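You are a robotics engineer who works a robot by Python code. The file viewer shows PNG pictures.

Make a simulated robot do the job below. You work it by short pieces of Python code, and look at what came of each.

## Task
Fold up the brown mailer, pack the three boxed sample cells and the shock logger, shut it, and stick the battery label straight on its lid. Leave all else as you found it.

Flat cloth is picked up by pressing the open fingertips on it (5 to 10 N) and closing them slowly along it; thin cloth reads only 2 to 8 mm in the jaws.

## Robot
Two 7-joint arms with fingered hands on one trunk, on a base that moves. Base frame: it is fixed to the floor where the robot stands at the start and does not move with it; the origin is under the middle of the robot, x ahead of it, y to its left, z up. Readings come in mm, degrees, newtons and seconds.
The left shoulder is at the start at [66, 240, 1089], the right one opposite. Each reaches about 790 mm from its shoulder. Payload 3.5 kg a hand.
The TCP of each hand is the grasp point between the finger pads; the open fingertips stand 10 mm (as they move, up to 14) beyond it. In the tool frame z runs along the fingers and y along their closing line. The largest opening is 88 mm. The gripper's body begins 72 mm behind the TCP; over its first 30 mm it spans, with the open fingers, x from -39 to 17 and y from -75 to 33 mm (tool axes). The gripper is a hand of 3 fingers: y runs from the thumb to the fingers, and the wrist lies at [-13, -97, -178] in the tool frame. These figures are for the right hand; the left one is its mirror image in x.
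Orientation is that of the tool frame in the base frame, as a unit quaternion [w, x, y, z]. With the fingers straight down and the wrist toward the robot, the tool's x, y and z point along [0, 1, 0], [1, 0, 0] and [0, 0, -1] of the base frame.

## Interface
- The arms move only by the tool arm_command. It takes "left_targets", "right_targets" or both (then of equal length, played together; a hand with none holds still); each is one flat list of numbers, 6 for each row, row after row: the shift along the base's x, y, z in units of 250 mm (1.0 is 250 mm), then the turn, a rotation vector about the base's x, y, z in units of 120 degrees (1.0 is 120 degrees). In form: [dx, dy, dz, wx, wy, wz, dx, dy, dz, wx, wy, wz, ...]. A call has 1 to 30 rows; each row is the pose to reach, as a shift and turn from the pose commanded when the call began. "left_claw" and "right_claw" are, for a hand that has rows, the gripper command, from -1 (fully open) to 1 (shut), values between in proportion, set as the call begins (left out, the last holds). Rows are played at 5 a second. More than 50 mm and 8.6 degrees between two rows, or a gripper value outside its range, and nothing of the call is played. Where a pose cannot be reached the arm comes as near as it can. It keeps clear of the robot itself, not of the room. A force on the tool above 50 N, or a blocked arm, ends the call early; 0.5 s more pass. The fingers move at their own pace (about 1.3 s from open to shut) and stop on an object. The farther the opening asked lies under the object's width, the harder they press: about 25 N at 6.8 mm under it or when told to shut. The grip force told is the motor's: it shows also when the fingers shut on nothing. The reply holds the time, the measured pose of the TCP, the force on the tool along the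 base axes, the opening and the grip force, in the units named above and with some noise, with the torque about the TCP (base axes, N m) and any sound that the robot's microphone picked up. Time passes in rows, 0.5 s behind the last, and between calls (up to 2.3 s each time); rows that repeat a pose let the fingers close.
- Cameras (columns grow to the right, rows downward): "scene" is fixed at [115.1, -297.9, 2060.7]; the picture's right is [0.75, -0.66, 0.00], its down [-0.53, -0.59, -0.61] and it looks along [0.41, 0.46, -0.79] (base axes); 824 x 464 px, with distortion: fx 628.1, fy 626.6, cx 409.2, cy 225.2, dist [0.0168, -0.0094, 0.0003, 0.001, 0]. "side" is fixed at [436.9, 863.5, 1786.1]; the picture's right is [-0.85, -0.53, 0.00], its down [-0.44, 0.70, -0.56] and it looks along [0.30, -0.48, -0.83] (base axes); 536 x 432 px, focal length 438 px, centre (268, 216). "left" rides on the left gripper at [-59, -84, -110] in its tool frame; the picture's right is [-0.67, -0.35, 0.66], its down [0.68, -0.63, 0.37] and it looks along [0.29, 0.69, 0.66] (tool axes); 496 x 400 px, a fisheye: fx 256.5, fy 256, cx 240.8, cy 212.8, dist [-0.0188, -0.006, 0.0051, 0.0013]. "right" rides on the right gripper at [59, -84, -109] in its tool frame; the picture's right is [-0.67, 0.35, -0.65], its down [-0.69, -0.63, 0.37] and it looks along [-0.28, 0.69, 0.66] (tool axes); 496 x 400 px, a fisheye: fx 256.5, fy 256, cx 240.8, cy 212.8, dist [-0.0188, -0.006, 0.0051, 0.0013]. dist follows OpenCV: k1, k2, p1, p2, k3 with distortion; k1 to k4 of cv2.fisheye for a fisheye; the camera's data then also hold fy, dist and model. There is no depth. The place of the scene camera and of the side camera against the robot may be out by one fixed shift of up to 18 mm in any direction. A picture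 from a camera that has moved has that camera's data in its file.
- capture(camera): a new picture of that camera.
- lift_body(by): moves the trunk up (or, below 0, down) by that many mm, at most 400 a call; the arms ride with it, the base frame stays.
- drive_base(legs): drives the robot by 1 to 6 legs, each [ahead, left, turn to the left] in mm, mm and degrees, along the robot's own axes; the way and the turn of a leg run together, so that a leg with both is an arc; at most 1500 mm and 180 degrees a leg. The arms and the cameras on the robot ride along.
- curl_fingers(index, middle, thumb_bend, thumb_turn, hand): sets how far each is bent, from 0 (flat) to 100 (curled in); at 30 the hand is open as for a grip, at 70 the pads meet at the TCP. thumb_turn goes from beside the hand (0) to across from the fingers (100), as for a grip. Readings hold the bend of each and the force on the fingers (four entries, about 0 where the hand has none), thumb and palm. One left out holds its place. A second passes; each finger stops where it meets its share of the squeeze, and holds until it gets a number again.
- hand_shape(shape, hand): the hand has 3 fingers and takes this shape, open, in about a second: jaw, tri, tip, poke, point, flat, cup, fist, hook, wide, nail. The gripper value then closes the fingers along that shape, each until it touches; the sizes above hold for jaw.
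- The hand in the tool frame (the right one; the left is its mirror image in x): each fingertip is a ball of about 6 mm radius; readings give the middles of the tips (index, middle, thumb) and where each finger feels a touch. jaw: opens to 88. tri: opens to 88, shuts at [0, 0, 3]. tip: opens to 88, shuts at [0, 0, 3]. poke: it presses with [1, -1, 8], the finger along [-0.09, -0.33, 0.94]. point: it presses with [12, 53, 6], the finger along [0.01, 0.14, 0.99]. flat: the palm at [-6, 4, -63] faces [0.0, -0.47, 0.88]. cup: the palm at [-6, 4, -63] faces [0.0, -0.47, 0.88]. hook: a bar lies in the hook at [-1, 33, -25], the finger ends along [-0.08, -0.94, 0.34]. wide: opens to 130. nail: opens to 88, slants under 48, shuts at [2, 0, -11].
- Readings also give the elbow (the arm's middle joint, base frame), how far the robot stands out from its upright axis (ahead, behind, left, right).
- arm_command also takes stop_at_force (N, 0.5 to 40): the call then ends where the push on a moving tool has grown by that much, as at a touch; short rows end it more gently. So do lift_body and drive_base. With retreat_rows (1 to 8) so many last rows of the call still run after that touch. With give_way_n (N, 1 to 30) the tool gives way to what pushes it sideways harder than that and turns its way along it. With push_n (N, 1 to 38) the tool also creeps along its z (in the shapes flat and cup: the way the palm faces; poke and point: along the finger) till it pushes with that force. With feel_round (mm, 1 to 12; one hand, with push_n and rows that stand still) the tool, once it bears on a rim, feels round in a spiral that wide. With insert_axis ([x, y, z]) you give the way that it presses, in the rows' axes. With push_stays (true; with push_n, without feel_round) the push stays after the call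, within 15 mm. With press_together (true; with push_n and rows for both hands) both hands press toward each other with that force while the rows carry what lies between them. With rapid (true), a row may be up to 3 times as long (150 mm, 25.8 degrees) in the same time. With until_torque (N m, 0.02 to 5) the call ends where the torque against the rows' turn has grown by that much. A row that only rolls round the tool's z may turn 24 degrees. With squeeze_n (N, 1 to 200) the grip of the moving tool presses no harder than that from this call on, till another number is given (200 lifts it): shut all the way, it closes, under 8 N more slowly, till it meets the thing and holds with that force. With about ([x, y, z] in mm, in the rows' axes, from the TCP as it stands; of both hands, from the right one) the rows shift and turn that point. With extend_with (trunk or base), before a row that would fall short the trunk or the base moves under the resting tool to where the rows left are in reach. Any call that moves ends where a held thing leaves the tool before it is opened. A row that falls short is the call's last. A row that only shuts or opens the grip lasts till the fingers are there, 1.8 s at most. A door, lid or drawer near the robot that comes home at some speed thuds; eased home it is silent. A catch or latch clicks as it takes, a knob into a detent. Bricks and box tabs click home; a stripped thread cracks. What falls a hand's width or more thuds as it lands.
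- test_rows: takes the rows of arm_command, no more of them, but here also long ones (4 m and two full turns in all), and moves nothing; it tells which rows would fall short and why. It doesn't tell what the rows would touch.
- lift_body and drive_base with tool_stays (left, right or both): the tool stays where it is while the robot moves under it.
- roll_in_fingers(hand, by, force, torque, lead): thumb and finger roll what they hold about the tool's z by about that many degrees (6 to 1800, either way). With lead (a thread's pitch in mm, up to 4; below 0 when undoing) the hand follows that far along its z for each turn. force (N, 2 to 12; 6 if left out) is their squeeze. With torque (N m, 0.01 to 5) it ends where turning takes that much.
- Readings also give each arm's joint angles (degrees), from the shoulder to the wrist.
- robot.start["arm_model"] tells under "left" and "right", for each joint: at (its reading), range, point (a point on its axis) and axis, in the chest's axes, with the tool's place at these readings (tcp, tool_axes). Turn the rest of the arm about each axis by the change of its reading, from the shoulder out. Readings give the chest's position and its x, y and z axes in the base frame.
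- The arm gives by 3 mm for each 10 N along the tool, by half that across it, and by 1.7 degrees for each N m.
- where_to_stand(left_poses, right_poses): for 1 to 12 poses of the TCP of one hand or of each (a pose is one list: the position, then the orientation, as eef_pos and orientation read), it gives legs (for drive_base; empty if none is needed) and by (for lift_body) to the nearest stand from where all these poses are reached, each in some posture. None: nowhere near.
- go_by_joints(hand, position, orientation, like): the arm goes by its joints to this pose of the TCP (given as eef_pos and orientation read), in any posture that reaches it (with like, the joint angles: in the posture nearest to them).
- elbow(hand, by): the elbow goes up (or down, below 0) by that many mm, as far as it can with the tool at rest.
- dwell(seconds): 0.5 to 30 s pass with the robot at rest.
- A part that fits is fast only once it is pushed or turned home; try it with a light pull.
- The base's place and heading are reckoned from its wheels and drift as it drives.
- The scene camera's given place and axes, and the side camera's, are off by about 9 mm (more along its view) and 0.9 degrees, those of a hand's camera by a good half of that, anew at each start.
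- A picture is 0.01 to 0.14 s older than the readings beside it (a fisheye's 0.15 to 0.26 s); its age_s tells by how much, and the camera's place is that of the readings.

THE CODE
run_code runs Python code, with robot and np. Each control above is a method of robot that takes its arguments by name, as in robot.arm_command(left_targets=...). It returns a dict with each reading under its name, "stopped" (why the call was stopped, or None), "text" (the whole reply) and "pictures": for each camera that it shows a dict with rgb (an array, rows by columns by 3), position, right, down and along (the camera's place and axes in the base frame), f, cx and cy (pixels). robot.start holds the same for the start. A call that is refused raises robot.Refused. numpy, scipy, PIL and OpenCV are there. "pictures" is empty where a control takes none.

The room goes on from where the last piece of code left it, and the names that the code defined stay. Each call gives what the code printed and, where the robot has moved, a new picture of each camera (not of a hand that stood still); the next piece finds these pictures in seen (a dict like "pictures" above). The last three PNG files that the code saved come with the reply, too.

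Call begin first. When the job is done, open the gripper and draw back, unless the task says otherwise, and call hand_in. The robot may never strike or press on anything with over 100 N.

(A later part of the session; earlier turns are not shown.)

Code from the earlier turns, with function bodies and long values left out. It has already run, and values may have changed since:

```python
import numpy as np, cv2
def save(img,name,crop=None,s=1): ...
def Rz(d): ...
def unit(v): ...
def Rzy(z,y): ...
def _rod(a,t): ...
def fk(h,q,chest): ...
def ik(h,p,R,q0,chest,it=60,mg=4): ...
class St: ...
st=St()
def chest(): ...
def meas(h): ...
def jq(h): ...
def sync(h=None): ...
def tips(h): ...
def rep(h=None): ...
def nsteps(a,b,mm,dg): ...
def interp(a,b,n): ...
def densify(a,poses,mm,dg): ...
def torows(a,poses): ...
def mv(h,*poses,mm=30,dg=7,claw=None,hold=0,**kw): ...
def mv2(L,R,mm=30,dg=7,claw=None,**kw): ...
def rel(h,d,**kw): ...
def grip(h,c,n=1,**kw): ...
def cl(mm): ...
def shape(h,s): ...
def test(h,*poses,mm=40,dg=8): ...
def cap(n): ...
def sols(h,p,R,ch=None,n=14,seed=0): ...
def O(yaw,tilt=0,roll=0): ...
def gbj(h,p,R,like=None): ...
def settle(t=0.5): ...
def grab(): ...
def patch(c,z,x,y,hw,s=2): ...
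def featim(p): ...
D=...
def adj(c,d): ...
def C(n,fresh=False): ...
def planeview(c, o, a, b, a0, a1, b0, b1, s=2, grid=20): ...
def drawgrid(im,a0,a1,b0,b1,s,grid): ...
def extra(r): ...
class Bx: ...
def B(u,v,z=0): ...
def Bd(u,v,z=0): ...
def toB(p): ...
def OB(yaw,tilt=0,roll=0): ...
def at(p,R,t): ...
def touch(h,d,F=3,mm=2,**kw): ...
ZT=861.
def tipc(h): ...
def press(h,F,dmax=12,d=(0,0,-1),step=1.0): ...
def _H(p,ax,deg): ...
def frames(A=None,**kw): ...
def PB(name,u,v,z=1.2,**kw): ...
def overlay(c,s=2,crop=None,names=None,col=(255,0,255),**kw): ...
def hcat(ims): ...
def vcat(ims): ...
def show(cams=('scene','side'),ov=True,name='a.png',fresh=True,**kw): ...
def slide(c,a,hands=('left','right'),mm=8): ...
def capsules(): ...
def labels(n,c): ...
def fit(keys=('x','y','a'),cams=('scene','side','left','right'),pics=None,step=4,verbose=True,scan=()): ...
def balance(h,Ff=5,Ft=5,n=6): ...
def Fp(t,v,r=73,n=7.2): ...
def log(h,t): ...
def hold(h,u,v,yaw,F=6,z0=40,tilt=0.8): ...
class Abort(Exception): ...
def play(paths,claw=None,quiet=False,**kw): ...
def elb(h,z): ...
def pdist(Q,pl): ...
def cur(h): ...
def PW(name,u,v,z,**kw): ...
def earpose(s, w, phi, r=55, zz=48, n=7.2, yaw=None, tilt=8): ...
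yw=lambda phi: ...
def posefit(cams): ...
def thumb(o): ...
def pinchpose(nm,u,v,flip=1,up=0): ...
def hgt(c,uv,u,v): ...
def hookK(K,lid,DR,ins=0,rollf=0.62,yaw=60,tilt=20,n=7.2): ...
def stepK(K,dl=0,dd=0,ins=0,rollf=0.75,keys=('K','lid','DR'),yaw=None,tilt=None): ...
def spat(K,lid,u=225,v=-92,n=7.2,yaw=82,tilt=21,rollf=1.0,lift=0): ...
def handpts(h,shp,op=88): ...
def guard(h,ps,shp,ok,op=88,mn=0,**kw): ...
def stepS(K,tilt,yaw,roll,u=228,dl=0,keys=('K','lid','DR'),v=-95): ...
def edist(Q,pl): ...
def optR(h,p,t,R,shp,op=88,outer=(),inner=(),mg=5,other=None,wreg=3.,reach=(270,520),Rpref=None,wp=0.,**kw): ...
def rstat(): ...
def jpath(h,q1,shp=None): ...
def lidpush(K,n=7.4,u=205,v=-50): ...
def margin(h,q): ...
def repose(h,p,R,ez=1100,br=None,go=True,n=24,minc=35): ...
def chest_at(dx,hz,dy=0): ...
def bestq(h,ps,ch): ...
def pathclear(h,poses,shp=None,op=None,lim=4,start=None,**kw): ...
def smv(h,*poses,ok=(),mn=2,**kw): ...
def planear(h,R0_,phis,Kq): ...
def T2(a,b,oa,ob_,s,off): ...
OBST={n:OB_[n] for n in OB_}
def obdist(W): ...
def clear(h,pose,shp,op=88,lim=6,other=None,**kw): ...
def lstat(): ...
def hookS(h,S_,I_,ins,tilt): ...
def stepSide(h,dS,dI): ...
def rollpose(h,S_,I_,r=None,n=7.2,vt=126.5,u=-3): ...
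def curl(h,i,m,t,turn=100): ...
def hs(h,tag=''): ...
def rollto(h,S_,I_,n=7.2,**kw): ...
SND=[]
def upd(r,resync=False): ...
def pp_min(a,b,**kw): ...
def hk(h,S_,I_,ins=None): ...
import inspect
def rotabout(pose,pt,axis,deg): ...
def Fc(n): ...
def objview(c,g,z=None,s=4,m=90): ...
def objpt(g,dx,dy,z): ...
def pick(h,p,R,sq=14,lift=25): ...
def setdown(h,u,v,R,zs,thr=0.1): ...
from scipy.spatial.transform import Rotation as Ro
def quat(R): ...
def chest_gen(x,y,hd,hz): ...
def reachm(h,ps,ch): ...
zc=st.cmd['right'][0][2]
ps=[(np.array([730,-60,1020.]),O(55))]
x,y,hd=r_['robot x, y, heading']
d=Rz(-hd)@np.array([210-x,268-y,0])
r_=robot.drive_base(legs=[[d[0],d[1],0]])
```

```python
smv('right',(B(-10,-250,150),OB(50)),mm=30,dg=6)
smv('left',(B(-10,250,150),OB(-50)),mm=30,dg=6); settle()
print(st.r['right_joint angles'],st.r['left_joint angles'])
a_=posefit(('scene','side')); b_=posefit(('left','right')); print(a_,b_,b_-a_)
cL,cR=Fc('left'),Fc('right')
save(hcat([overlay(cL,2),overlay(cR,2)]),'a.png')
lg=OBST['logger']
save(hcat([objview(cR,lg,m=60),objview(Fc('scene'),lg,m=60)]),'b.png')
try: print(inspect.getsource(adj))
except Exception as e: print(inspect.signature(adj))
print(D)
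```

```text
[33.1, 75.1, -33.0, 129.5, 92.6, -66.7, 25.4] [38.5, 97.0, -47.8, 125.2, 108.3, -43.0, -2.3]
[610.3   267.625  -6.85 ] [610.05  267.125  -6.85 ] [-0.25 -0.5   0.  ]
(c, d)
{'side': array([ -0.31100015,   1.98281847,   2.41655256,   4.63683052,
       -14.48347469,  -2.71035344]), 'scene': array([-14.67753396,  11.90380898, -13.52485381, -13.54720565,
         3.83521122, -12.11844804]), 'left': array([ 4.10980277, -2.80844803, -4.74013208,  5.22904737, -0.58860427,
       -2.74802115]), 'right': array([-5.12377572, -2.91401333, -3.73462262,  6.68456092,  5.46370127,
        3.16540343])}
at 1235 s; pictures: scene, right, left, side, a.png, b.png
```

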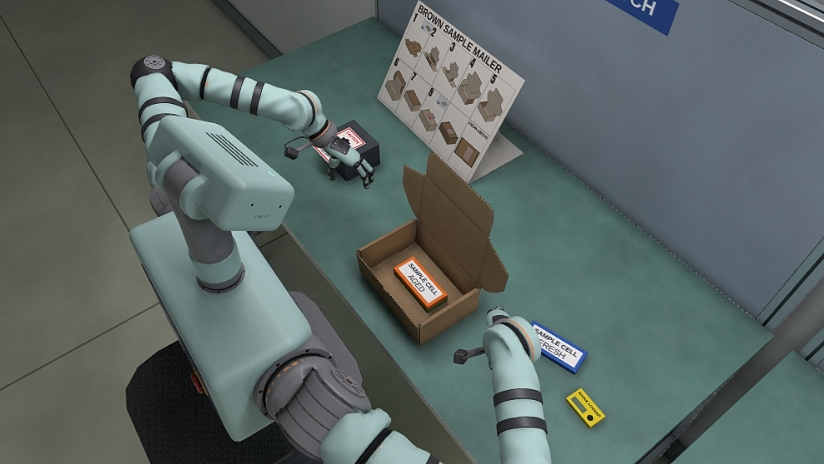

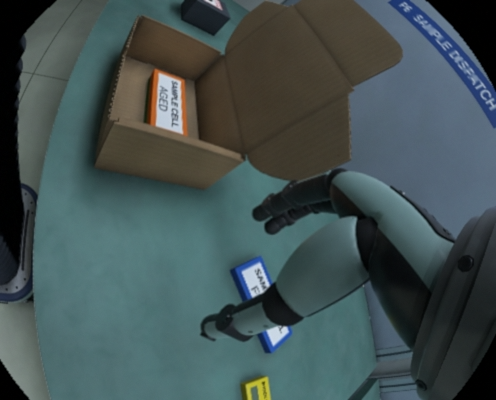

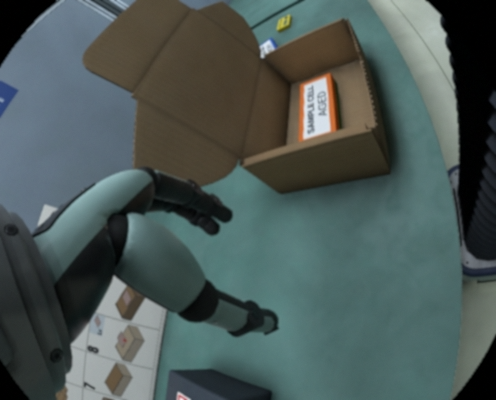

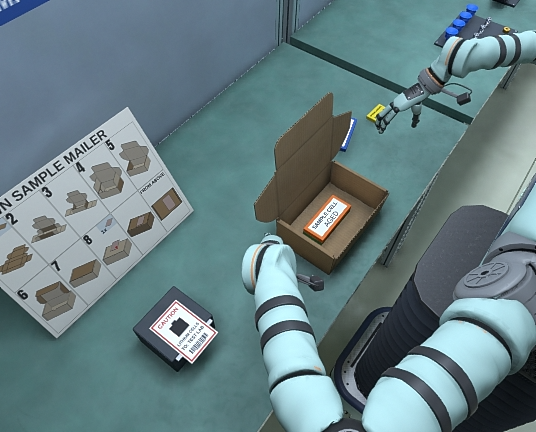

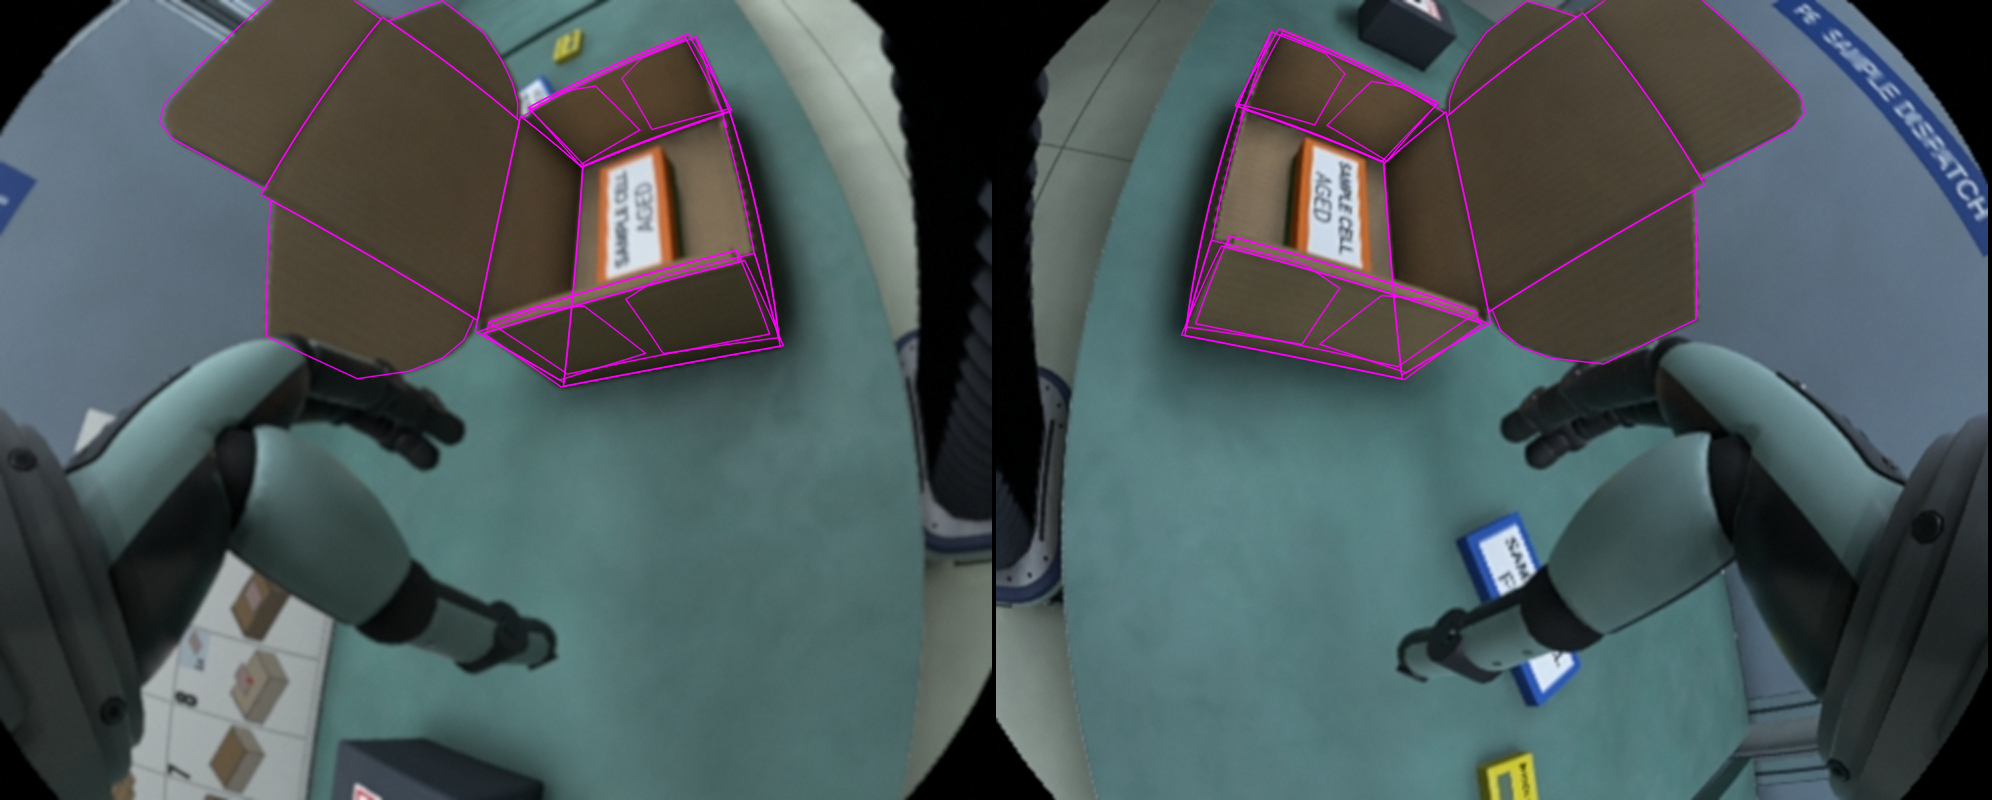

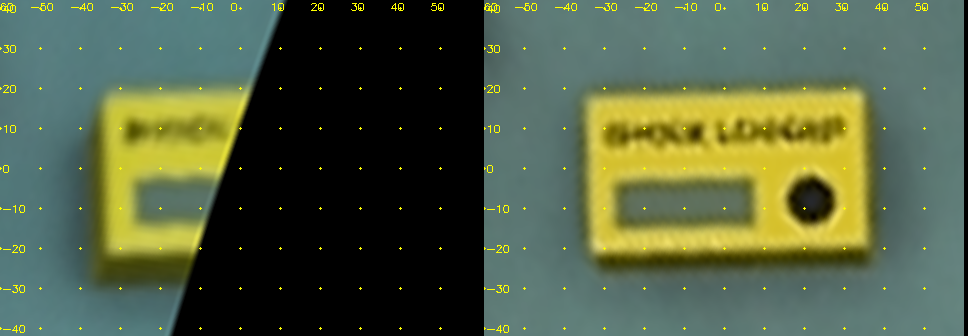

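```python
gf={'c':np.array([730,-30,ZT+12.]),'a':-78.5}
ps=[(np.array([730,-30,ZT+120.]),O(11.5)),(np.array([730,-30,ZT+60.]),O(11.5))]
print(pathclear('right',ps,lim=25),test('right',*ps))
smv('right',*ps,mm=25,dg=6,hold=3,mn=8); settle()
save(hcat([objview(Fc('right'),gf),objview(Fc('scene'),gf)]),'a.png')
print(st.r['right_joint angles'])
```

```text
{} every row is in reach
right fingertips at the last pose, as now bent (base frame): [[771.0, -16.0, 920.0], [774.0, -30.0, 919.0], [687.0, -39.0, 921.0]]
[42.4, 52.4, -41.8, 94.0, 67.9, -67.5, 43.5]
at 1239 s; pictures: scene, right, side, a.png
```

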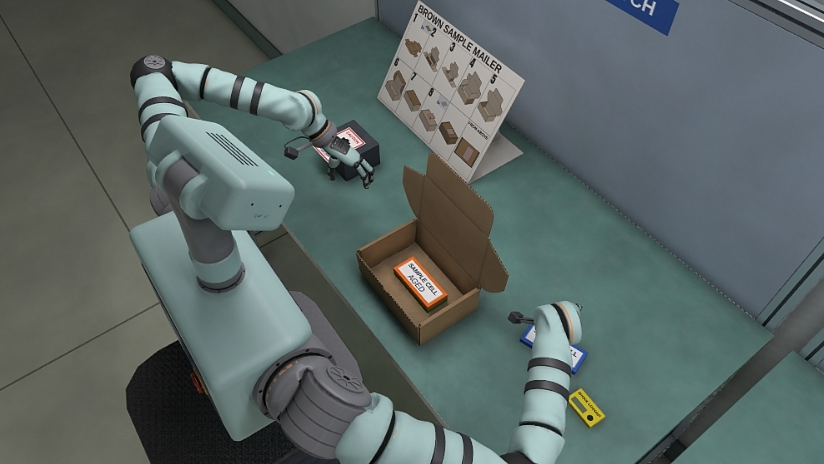

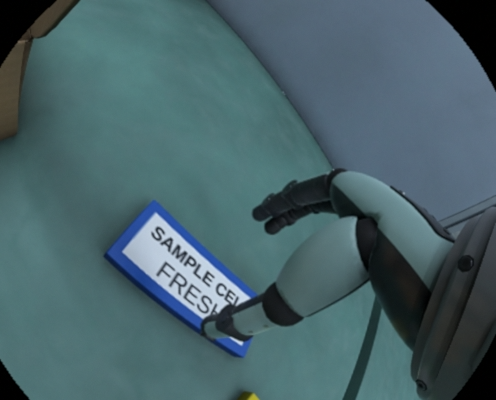

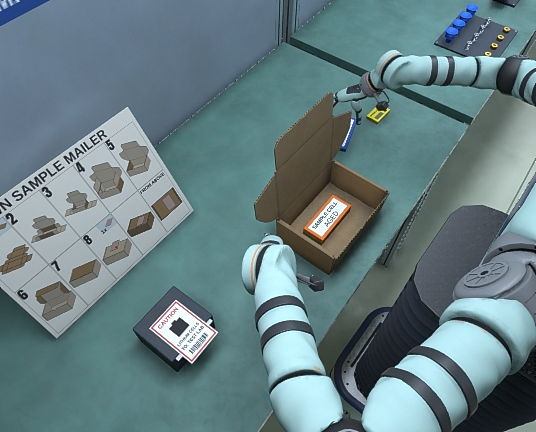

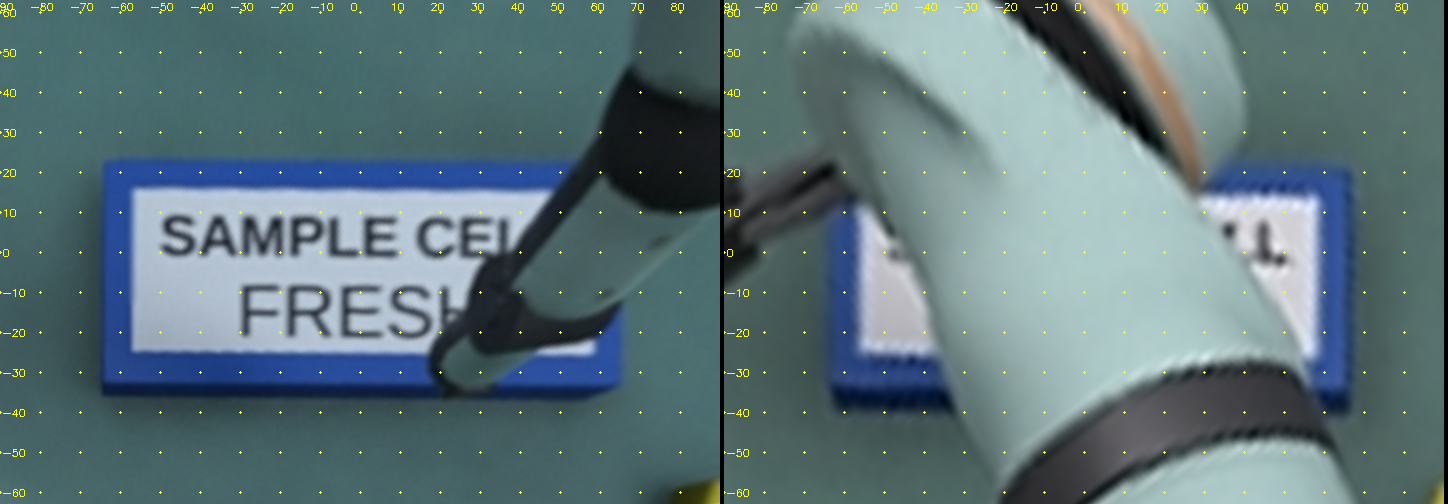

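```python
pick('right',objpt(gf,0,-3,ZT+10),O(11.2))
cR=Fc('right'); pz,Rm=meas('right')
save(planeview(cR,pz+np.array([0,0,2]),-Rm[:,0],Rm[:,1],-90,90,-60,60,4,10),'a.png')
p,Rm=st.cmd['right']
ps=[(np.array([620,-10,ZT+110.]),O(5)),(B(5,-200,128),OB(0)),(B(10,0,125),OB(0)),(B(12.5,0,56),OB(0))]
print(test('right',*ps)); print(pathclear('right',ps,lim=15))
smv('right',(p+[0,0,25],None),*ps[:3],mm=25,dg=6,mn=8)
smv('right',ps[3],mm=15,hold=4); print(st.r['right_mean force'],st.r['right_opening'],st.r['right_joint angles'],st.r['right_elbow'])
cR=Fc('right')
save(planeview(cR,B(0,0,26.5),Bd(0,-1,0),Bd(1,0,0),-120,120,-80,80,4,10),'b.png')
```

```text
down [0.0, 0.0, 0.0, 0.0, 0.0, 0.1] [8.2 6.6 9.3]
grip 49.1 [8.8, 4.8, 0.0, 0.1, 13.3, 0.0] [1.2, 0.3, 0.5] [5.9 7.6 8.4]
lift [ 0.08 -0.06 -0.3 ] [0.07, 0.13, -1.06] 49.1 [8.7, 4.7, 0.1, 0.0, 13.3, 0.1] [[4.7, 28.7, 4.6], [-9.1, 29.3, 3.9], [0.7, -33.7, 2.1]]
every row is in reach
right fingertips at the last pose, as now bent (base frame): [[651.0, 267.0, 913.0], [649.0, 253.0, 913.0], [587.0, 270.0, 915.0]]
{}
[0.21, 0.13, -1.27] 49.6 [56.6, 16.8, -68.8, 105.6, 60.2, -121.6, 127.7] [470.9, -15.7, 1067.9]
at 1253 s; pictures: scene, right, side, a.png, b.png
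```

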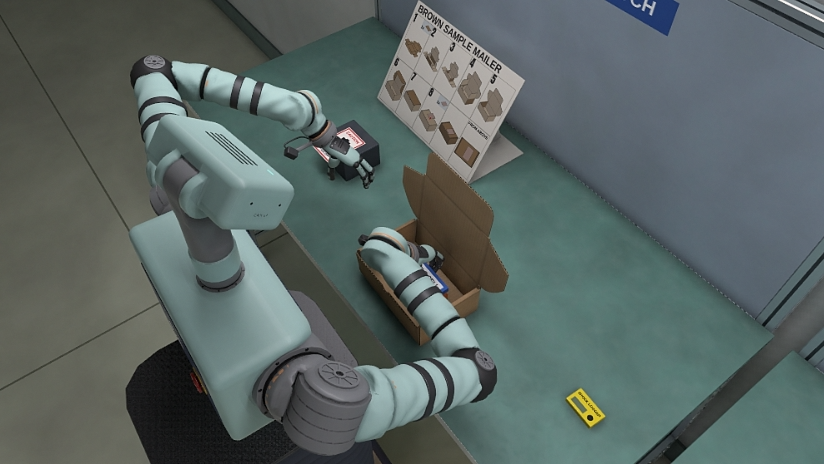

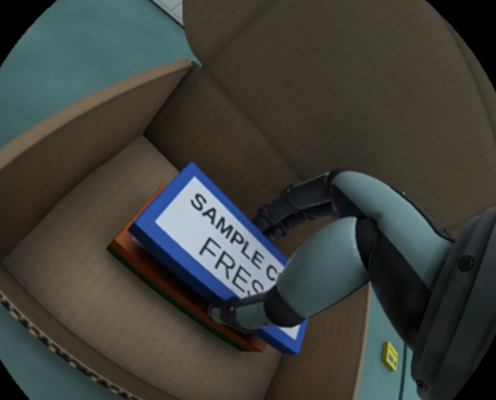

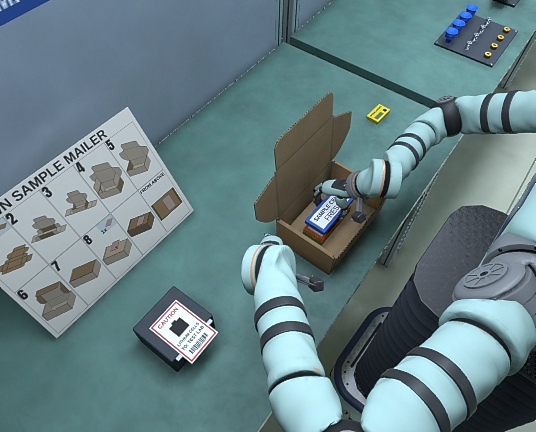

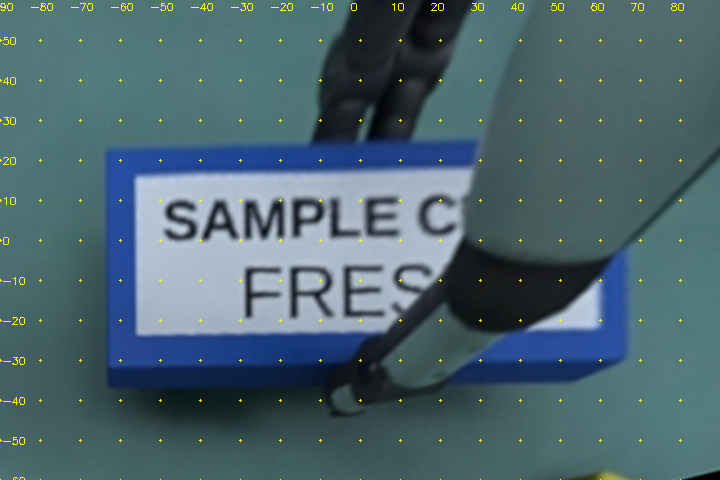

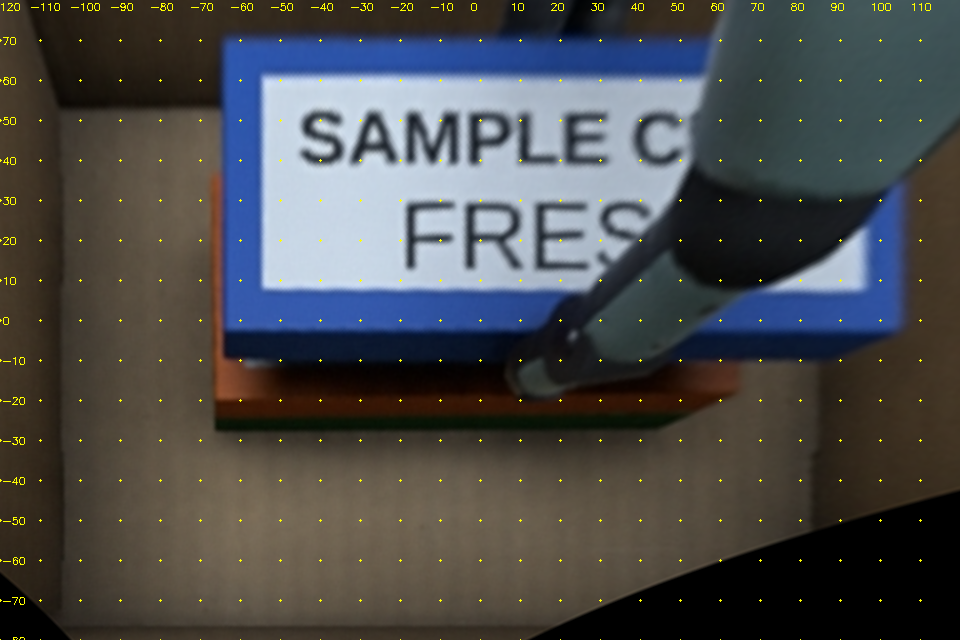

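```python
z=setdown('right',11.5,1.5,OB(0),(43,39,37.5,36.5,35.5,34.5),thr=-0.1)
grip('right',cl(70),5)
mv('right',(B(10,0,65),OB(0)),mm=10)
smv('right',(B(5,0,130),OB(0)),mm=20)
lg=OBST['logger']
ps=[(B(0,-220,135),OB(10)),(np.array([*lg['c'][:2],ZT+110]),O(-10.3)),(np.array([*lg['c'][:2],ZT+60]),O(-10.3))]
print(test('right',*ps))
smv('right',*ps,mm=25,dg=6,claw=cl(60),hold=3,mn=6); settle()
save(objview(Fc('right'),lg,m=60,s=6),'a.png'); print(st.r['right_joint angles'])
```

```text
43 [-0.18, 0.24, -1.11] [40.6, 39.2, 40.9]
39 [-0.05, 0.22, -0.81] [36.5, 35.5, 35.9]
  SOUND: heard: click, click
37.5 [0.24, 0.86, 0.47] [36.1, 35.2, 35.6]
every row is in reach
right fingertips at the last pose, as now bent (base frame): [[707.0, -162.0, 918.0], [704.0, -176.0, 918.0], [624.0, -152.0, 918.0]]
[24.9, 66.0, -28.9, 102.5, 63.3, -68.7, 59.6]
at 1268 s; pictures: scene, right, side, a.png
```

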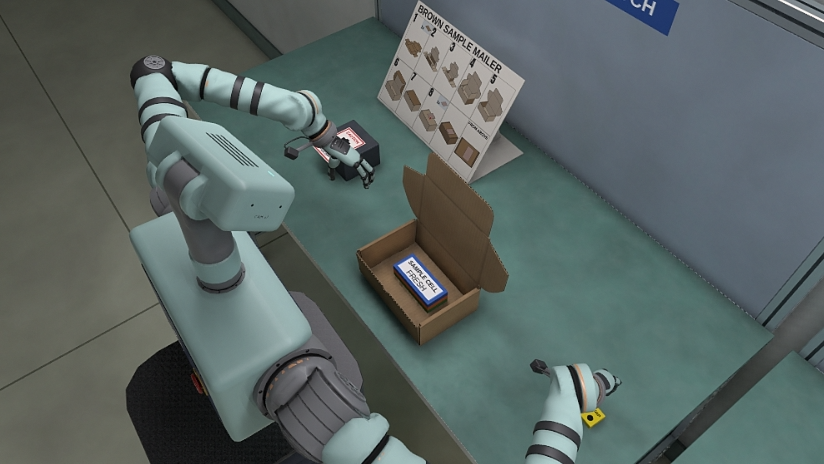

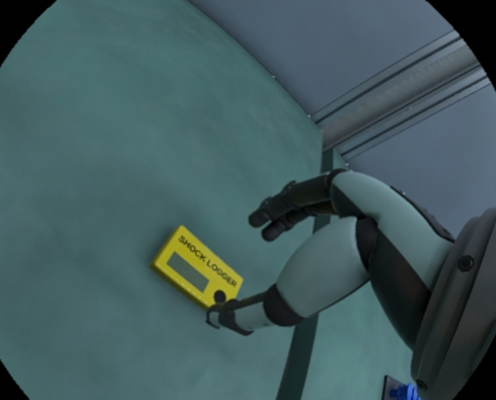

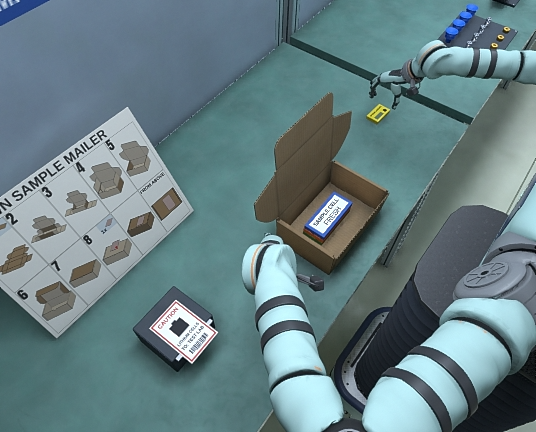

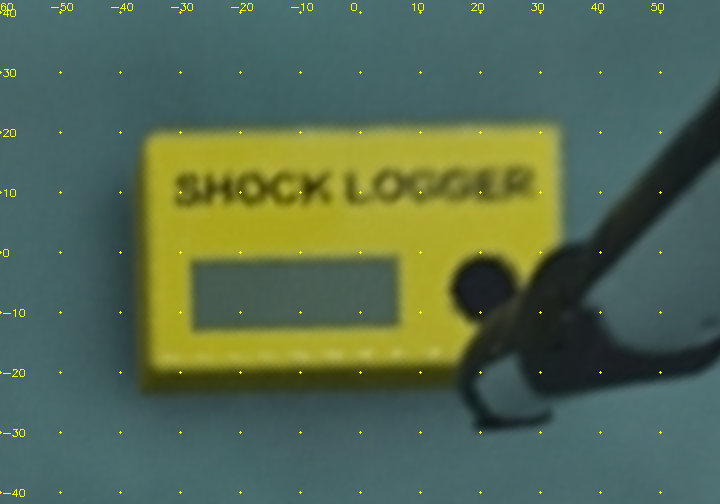

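```python
print(SND)
lg=OBST.pop('logger')
pick('right',objpt(lg,-1,2.5,ZT+11),O(-9.6),sq=10)
cR=Fc('right'); pz,Rm=meas('right')
save(planeview(cR,pz+np.array([0,0,2]),-Rm[:,0],Rm[:,1],-60,60,-40,40,6,10),'a.png')
```

```text
[(1257.2, 'heard: click, click')]
down [0.0, 0.0, 0.0, 0.0, 0.0, 0.1] [7.6 7.5 7.9]
grip 34.2 [6.3, 3.9, 0.0, 0.0, 10.2, 0.0] [0.2, 0.3, 1.1] [8.2 8.1 8.4]
lift [-0.01 -0.23  0.09] [-0.06, -0.09, -0.34] 33.8 [6.5, 3.8, 0.0, 0.0, 10.1, 0.0] [[5.9, 19.9, 2.9], [-9.4, 21.2, 3.0], [0.3, -26.5, 2.4]]
at 1276 s; pictures: scene, right, side, a.png
```

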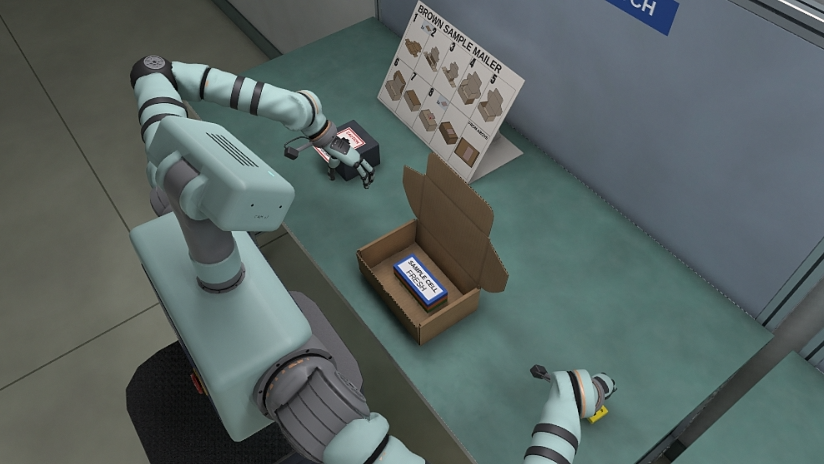

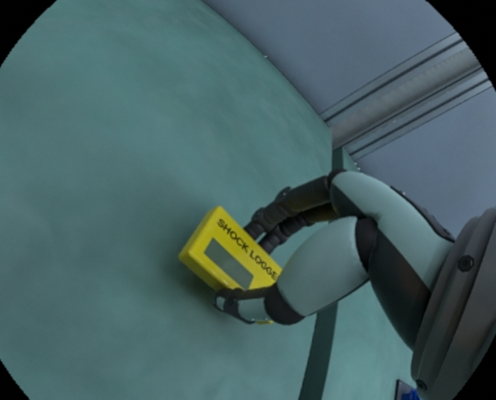

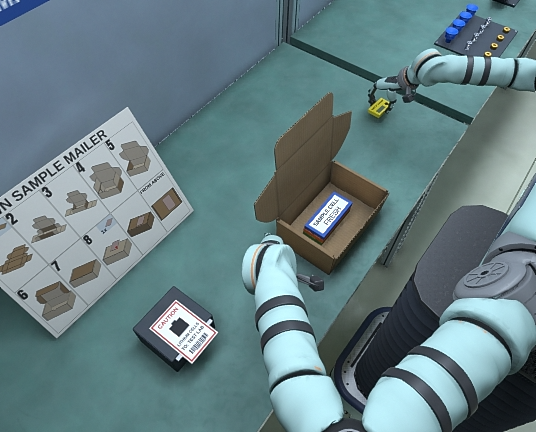

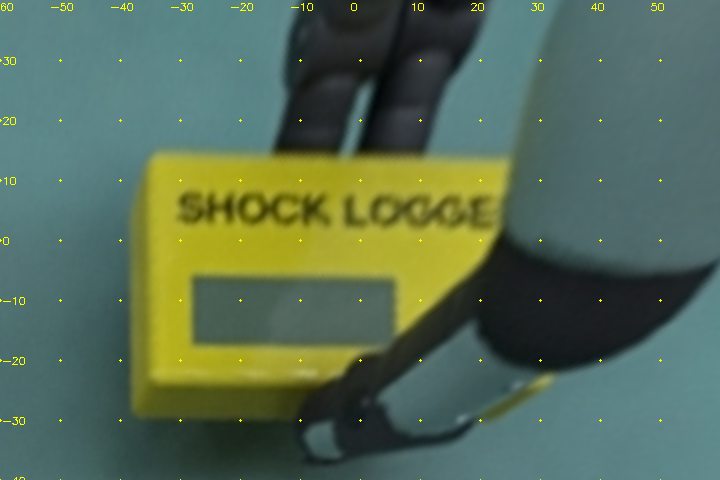

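```python
p,Rm=st.cmd['right']
ps=[(p+[0,0,40],None),(B(0,-220,128),OB(0)),(B(10,0,125),OB(0)),(B(12.5,0,68),OB(0))]
print(test('right',*ps))
smv('right',*ps[:3],mm=22,dg=6,mn=8)
smv('right',ps[3],mm=12,hold=4); print(st.r['right_mean force'],st.r['right_opening'],st.r['right_joint angles'],st.r['right_elbow'])
cR=Fc('right')
save(planeview(cR,B(0,0,39),Bd(0,-1,0),Bd(1,0,0),-120,120,-80,80,4,10),'b.png')
z=setdown('right',12.5,0,OB(0),(57,53,51.5,50.5,49.5,48.5,47.5),thr=0.35)
```

```text
every row is in reach
right fingertips at the last pose, as now bent (base frame): [[646.0, 269.0, 926.0], [644.0, 254.0, 926.0], [597.0, 269.0, 927.0]]
[0.17, 0.16, -0.32] 33.7 [55.0, 15.8, -65.1, 106.5, 61.0, -125.6, 126.5] [466.7, -14.7, 1064.0]
57 [-0.21, 0.0, -0.3] [55.9, 57.0, 55.7]
53 [0.15, -0.01, -0.3] [50.4, 51.0, 50.2]
51.5 [-0.66, 0.07, 1.93] [51.2, 51.0, 50.2]
at 1288 s; pictures: scene, right, side, b.png
```

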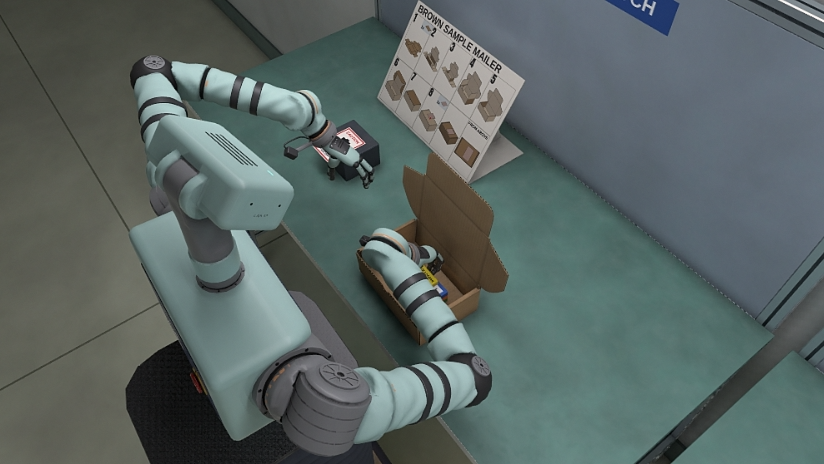

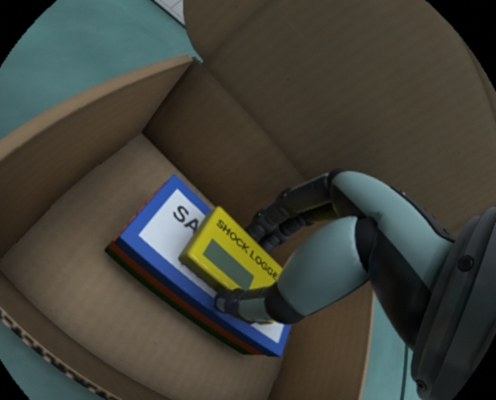

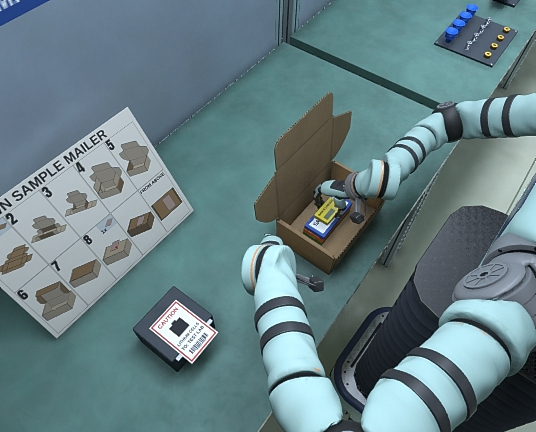

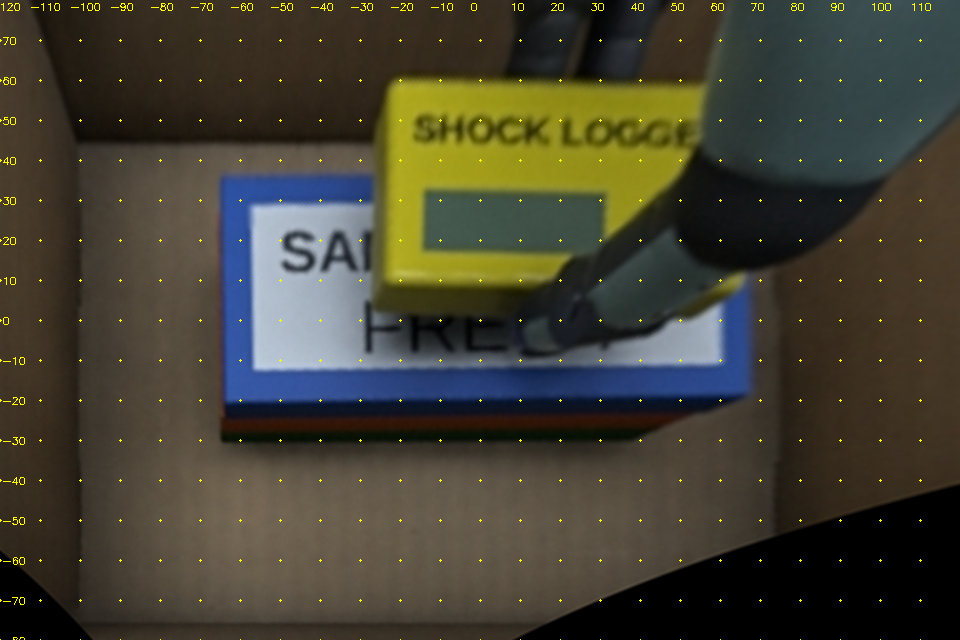

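```python
mv('right',(B(12.5,0,52),OB(0)),mm=3,quiet=True)
grip('right',cl(56),5)
mv('right',(B(11,0,80),OB(0)),mm=10); settle()
cR=Fc('right'); i1=planeview(cR,B(0,108,0),Bd(1,0,0),Bd(0,0,1),-85,85,-15,30,6,10)
smv('right',(B(5,0,130),OB(0)),mm=20)
smv('right',(B(0,-30,110),OB(88)),mm=20,dg=7,mn=6); settle()
cR=Fc('right'); i2=planeview(cR,B(0,108,0),Bd(1,0,0),Bd(0,0,1),-85,85,-15,30,6,10)
save(cR['rgb'],'b.png',None,2)
save(vcat([i1,i2]),'a.png')
print(st.r['right_joint angles'])
```

```text
[56.2, 34.3, -54.0, 105.8, 96.7, -78.3, 5.0]
at 1297 s; pictures: scene, right, side, b.png, a.png
```

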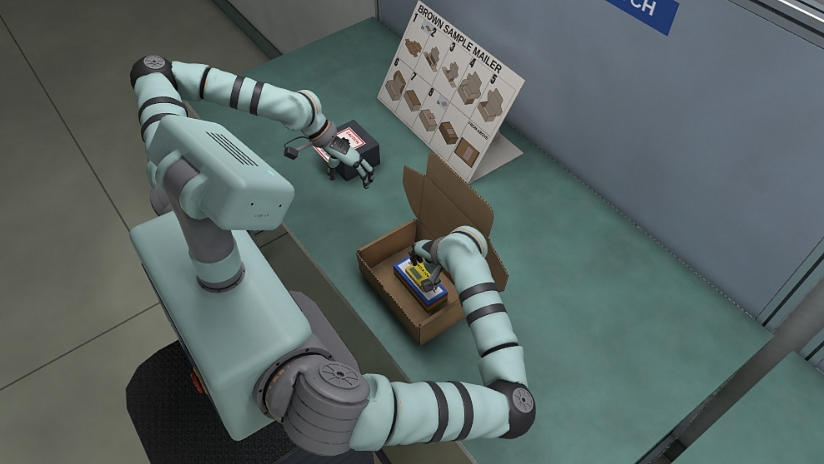

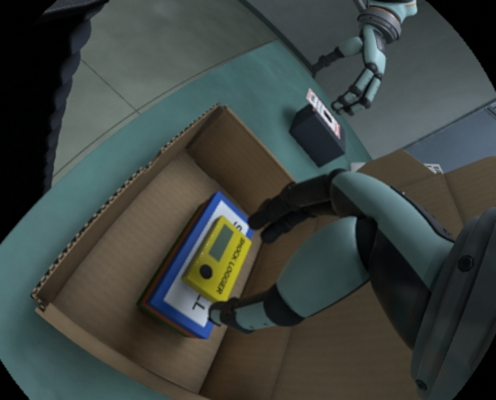

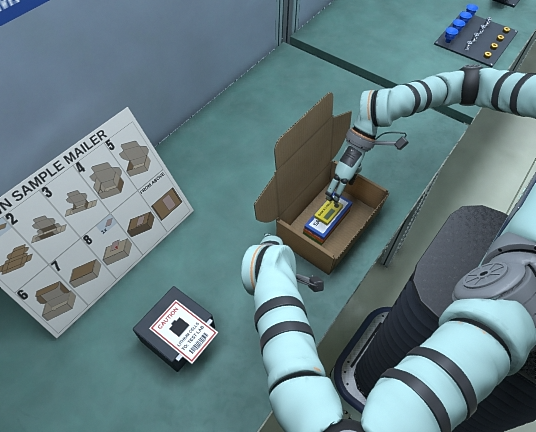

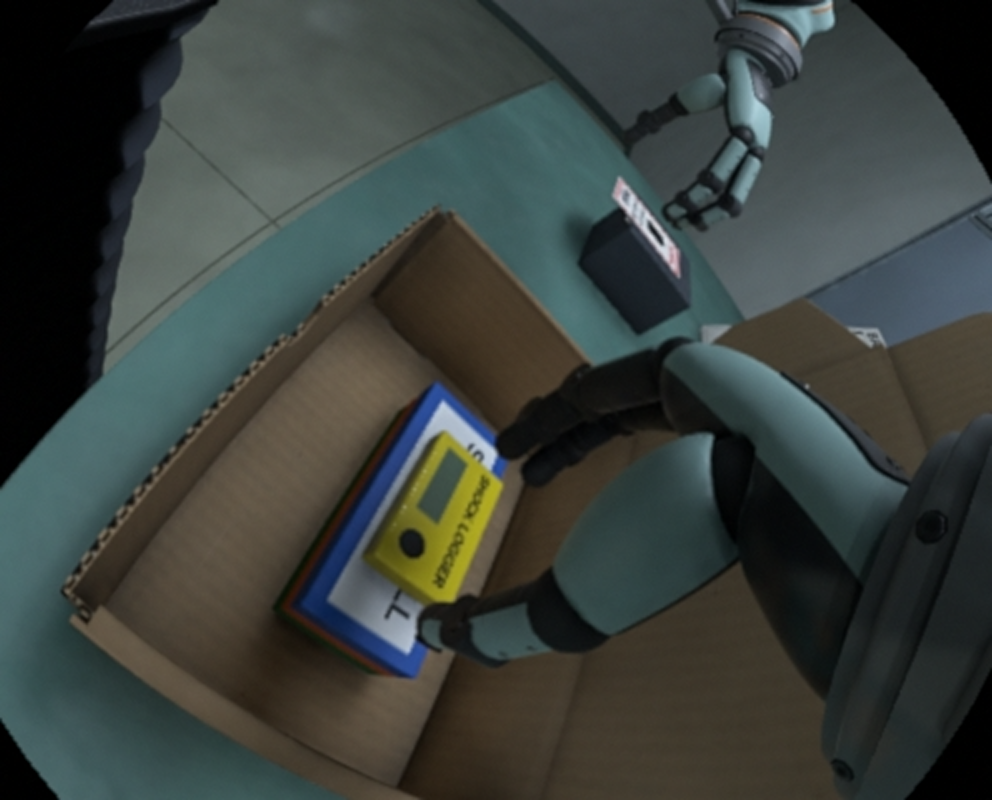

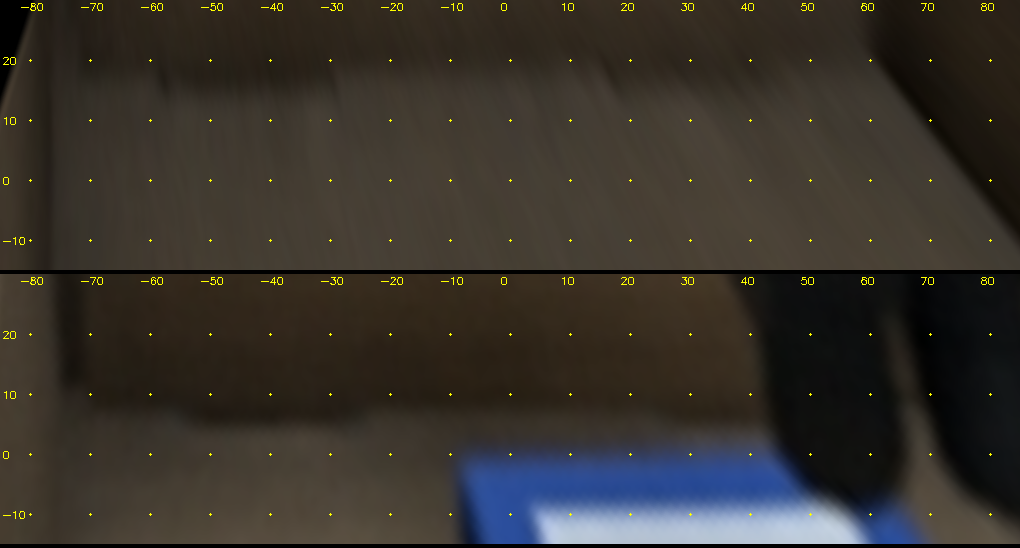

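```python
def seat(h,F=10):
    s=1 if h=='left' else -1
    smv(h,(B(0,s*136,120),OB(-90*s)),claw=cl(30),mm=20,dg=7,mn=6,hold=3)
    tp_=toB(tips(h)); dv=s*115-tp_[:2,1].mean()
    mv(h,(B(0,s*136+dv,98),OB(-90*s)),mm=8,hold=2,quiet=True)
    for i in range(14):
        f=sum(st.r[h+'_finger forces'])
        if f>F: break
        rel(h,Bd(0,0,-1 if f>0.8 else -1.5),hold=2,quiet=True)
        print(np.round(toB(tips(h))[:2,1:],1).tolist(),st.r[h+'_finger forces'][:2],st.r[h+'_contact_force'])
    r_=robot.dwell(seconds=1); upd(r_)
    rel(h,Bd(0,0,8),mm=3,quiet=True); rel(h,Bd(0,0,30),mm=15)
seat('right')
smv('right',(B(-10,-230,140),OB(70)),mm=25,dg=6)
seat('left')
print(SND)
```

```text
[[-116.6, 91.0], [-116.6, 91.0]] [0.0, 0.1] [-0.3, 0.6, 0.4]
[[-116.2, 90.9], [-116.2, 90.9]] [0.0, 0.0] [0.2, 0.1, 0.5]
[[-114.4, 89.9], [-114.5, 89.8]] [2.3, 0.3] [0.2, 0.0, 2.8]
[[-115.7, 89.2], [-114.0, 90.3]] [4.7, 0.0] [1.5, -0.8, 3.8]
[[-115.4, 88.9], [-113.7, 90.0]] [5.9, 1.4] [1.8, -0.6, 7.4]
[[-114.2, 90.8], [-114.1, 90.3]] [9.3, 0.0] [1.3, -1.4, 9.4]
[[-115.2, 90.8], [-113.9, 90.4]] [11.2, 0.0] [1.7, -2.1, 10.1]
  SOUND: heard: click, click
[[113.7, 92.2], [113.1, 92.0]] [0.1, 0.0] [-0.5, -0.4, -0.7]
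[[115.0, 91.7], [114.4, 91.5]] [0.0, 0.1] [0.0, 0.3, -0.3]
[[114.4, 89.8], [113.8, 89.7]] [0.0, 2.1] [-0.1, 0.3, 2.5]
[[114.2, 89.7], [115.2, 89.5]] [0.1, 4.8] [-0.1, -0.8, 4.7]
[[114.5, 89.6], [115.5, 89.3]] [0.6, 5.6] [-0.1, 1.0, 5.6]
[[114.0, 91.5], [112.5, 91.3]] [0.1, 8.6] [0.3, 1.5, 9.3]
[[113.5, 89.8], [114.3, 89.0]] [0.1, 9.8] [0.1, 0.5, 10.5]
  SOUND: heard: click, click
[(1257.2, 'heard: click, click'), (1307.1, 'heard: click, click'), (1319.0, 'heard: click, click')]
at 1321 s; pictures: scene, right, left, side
```

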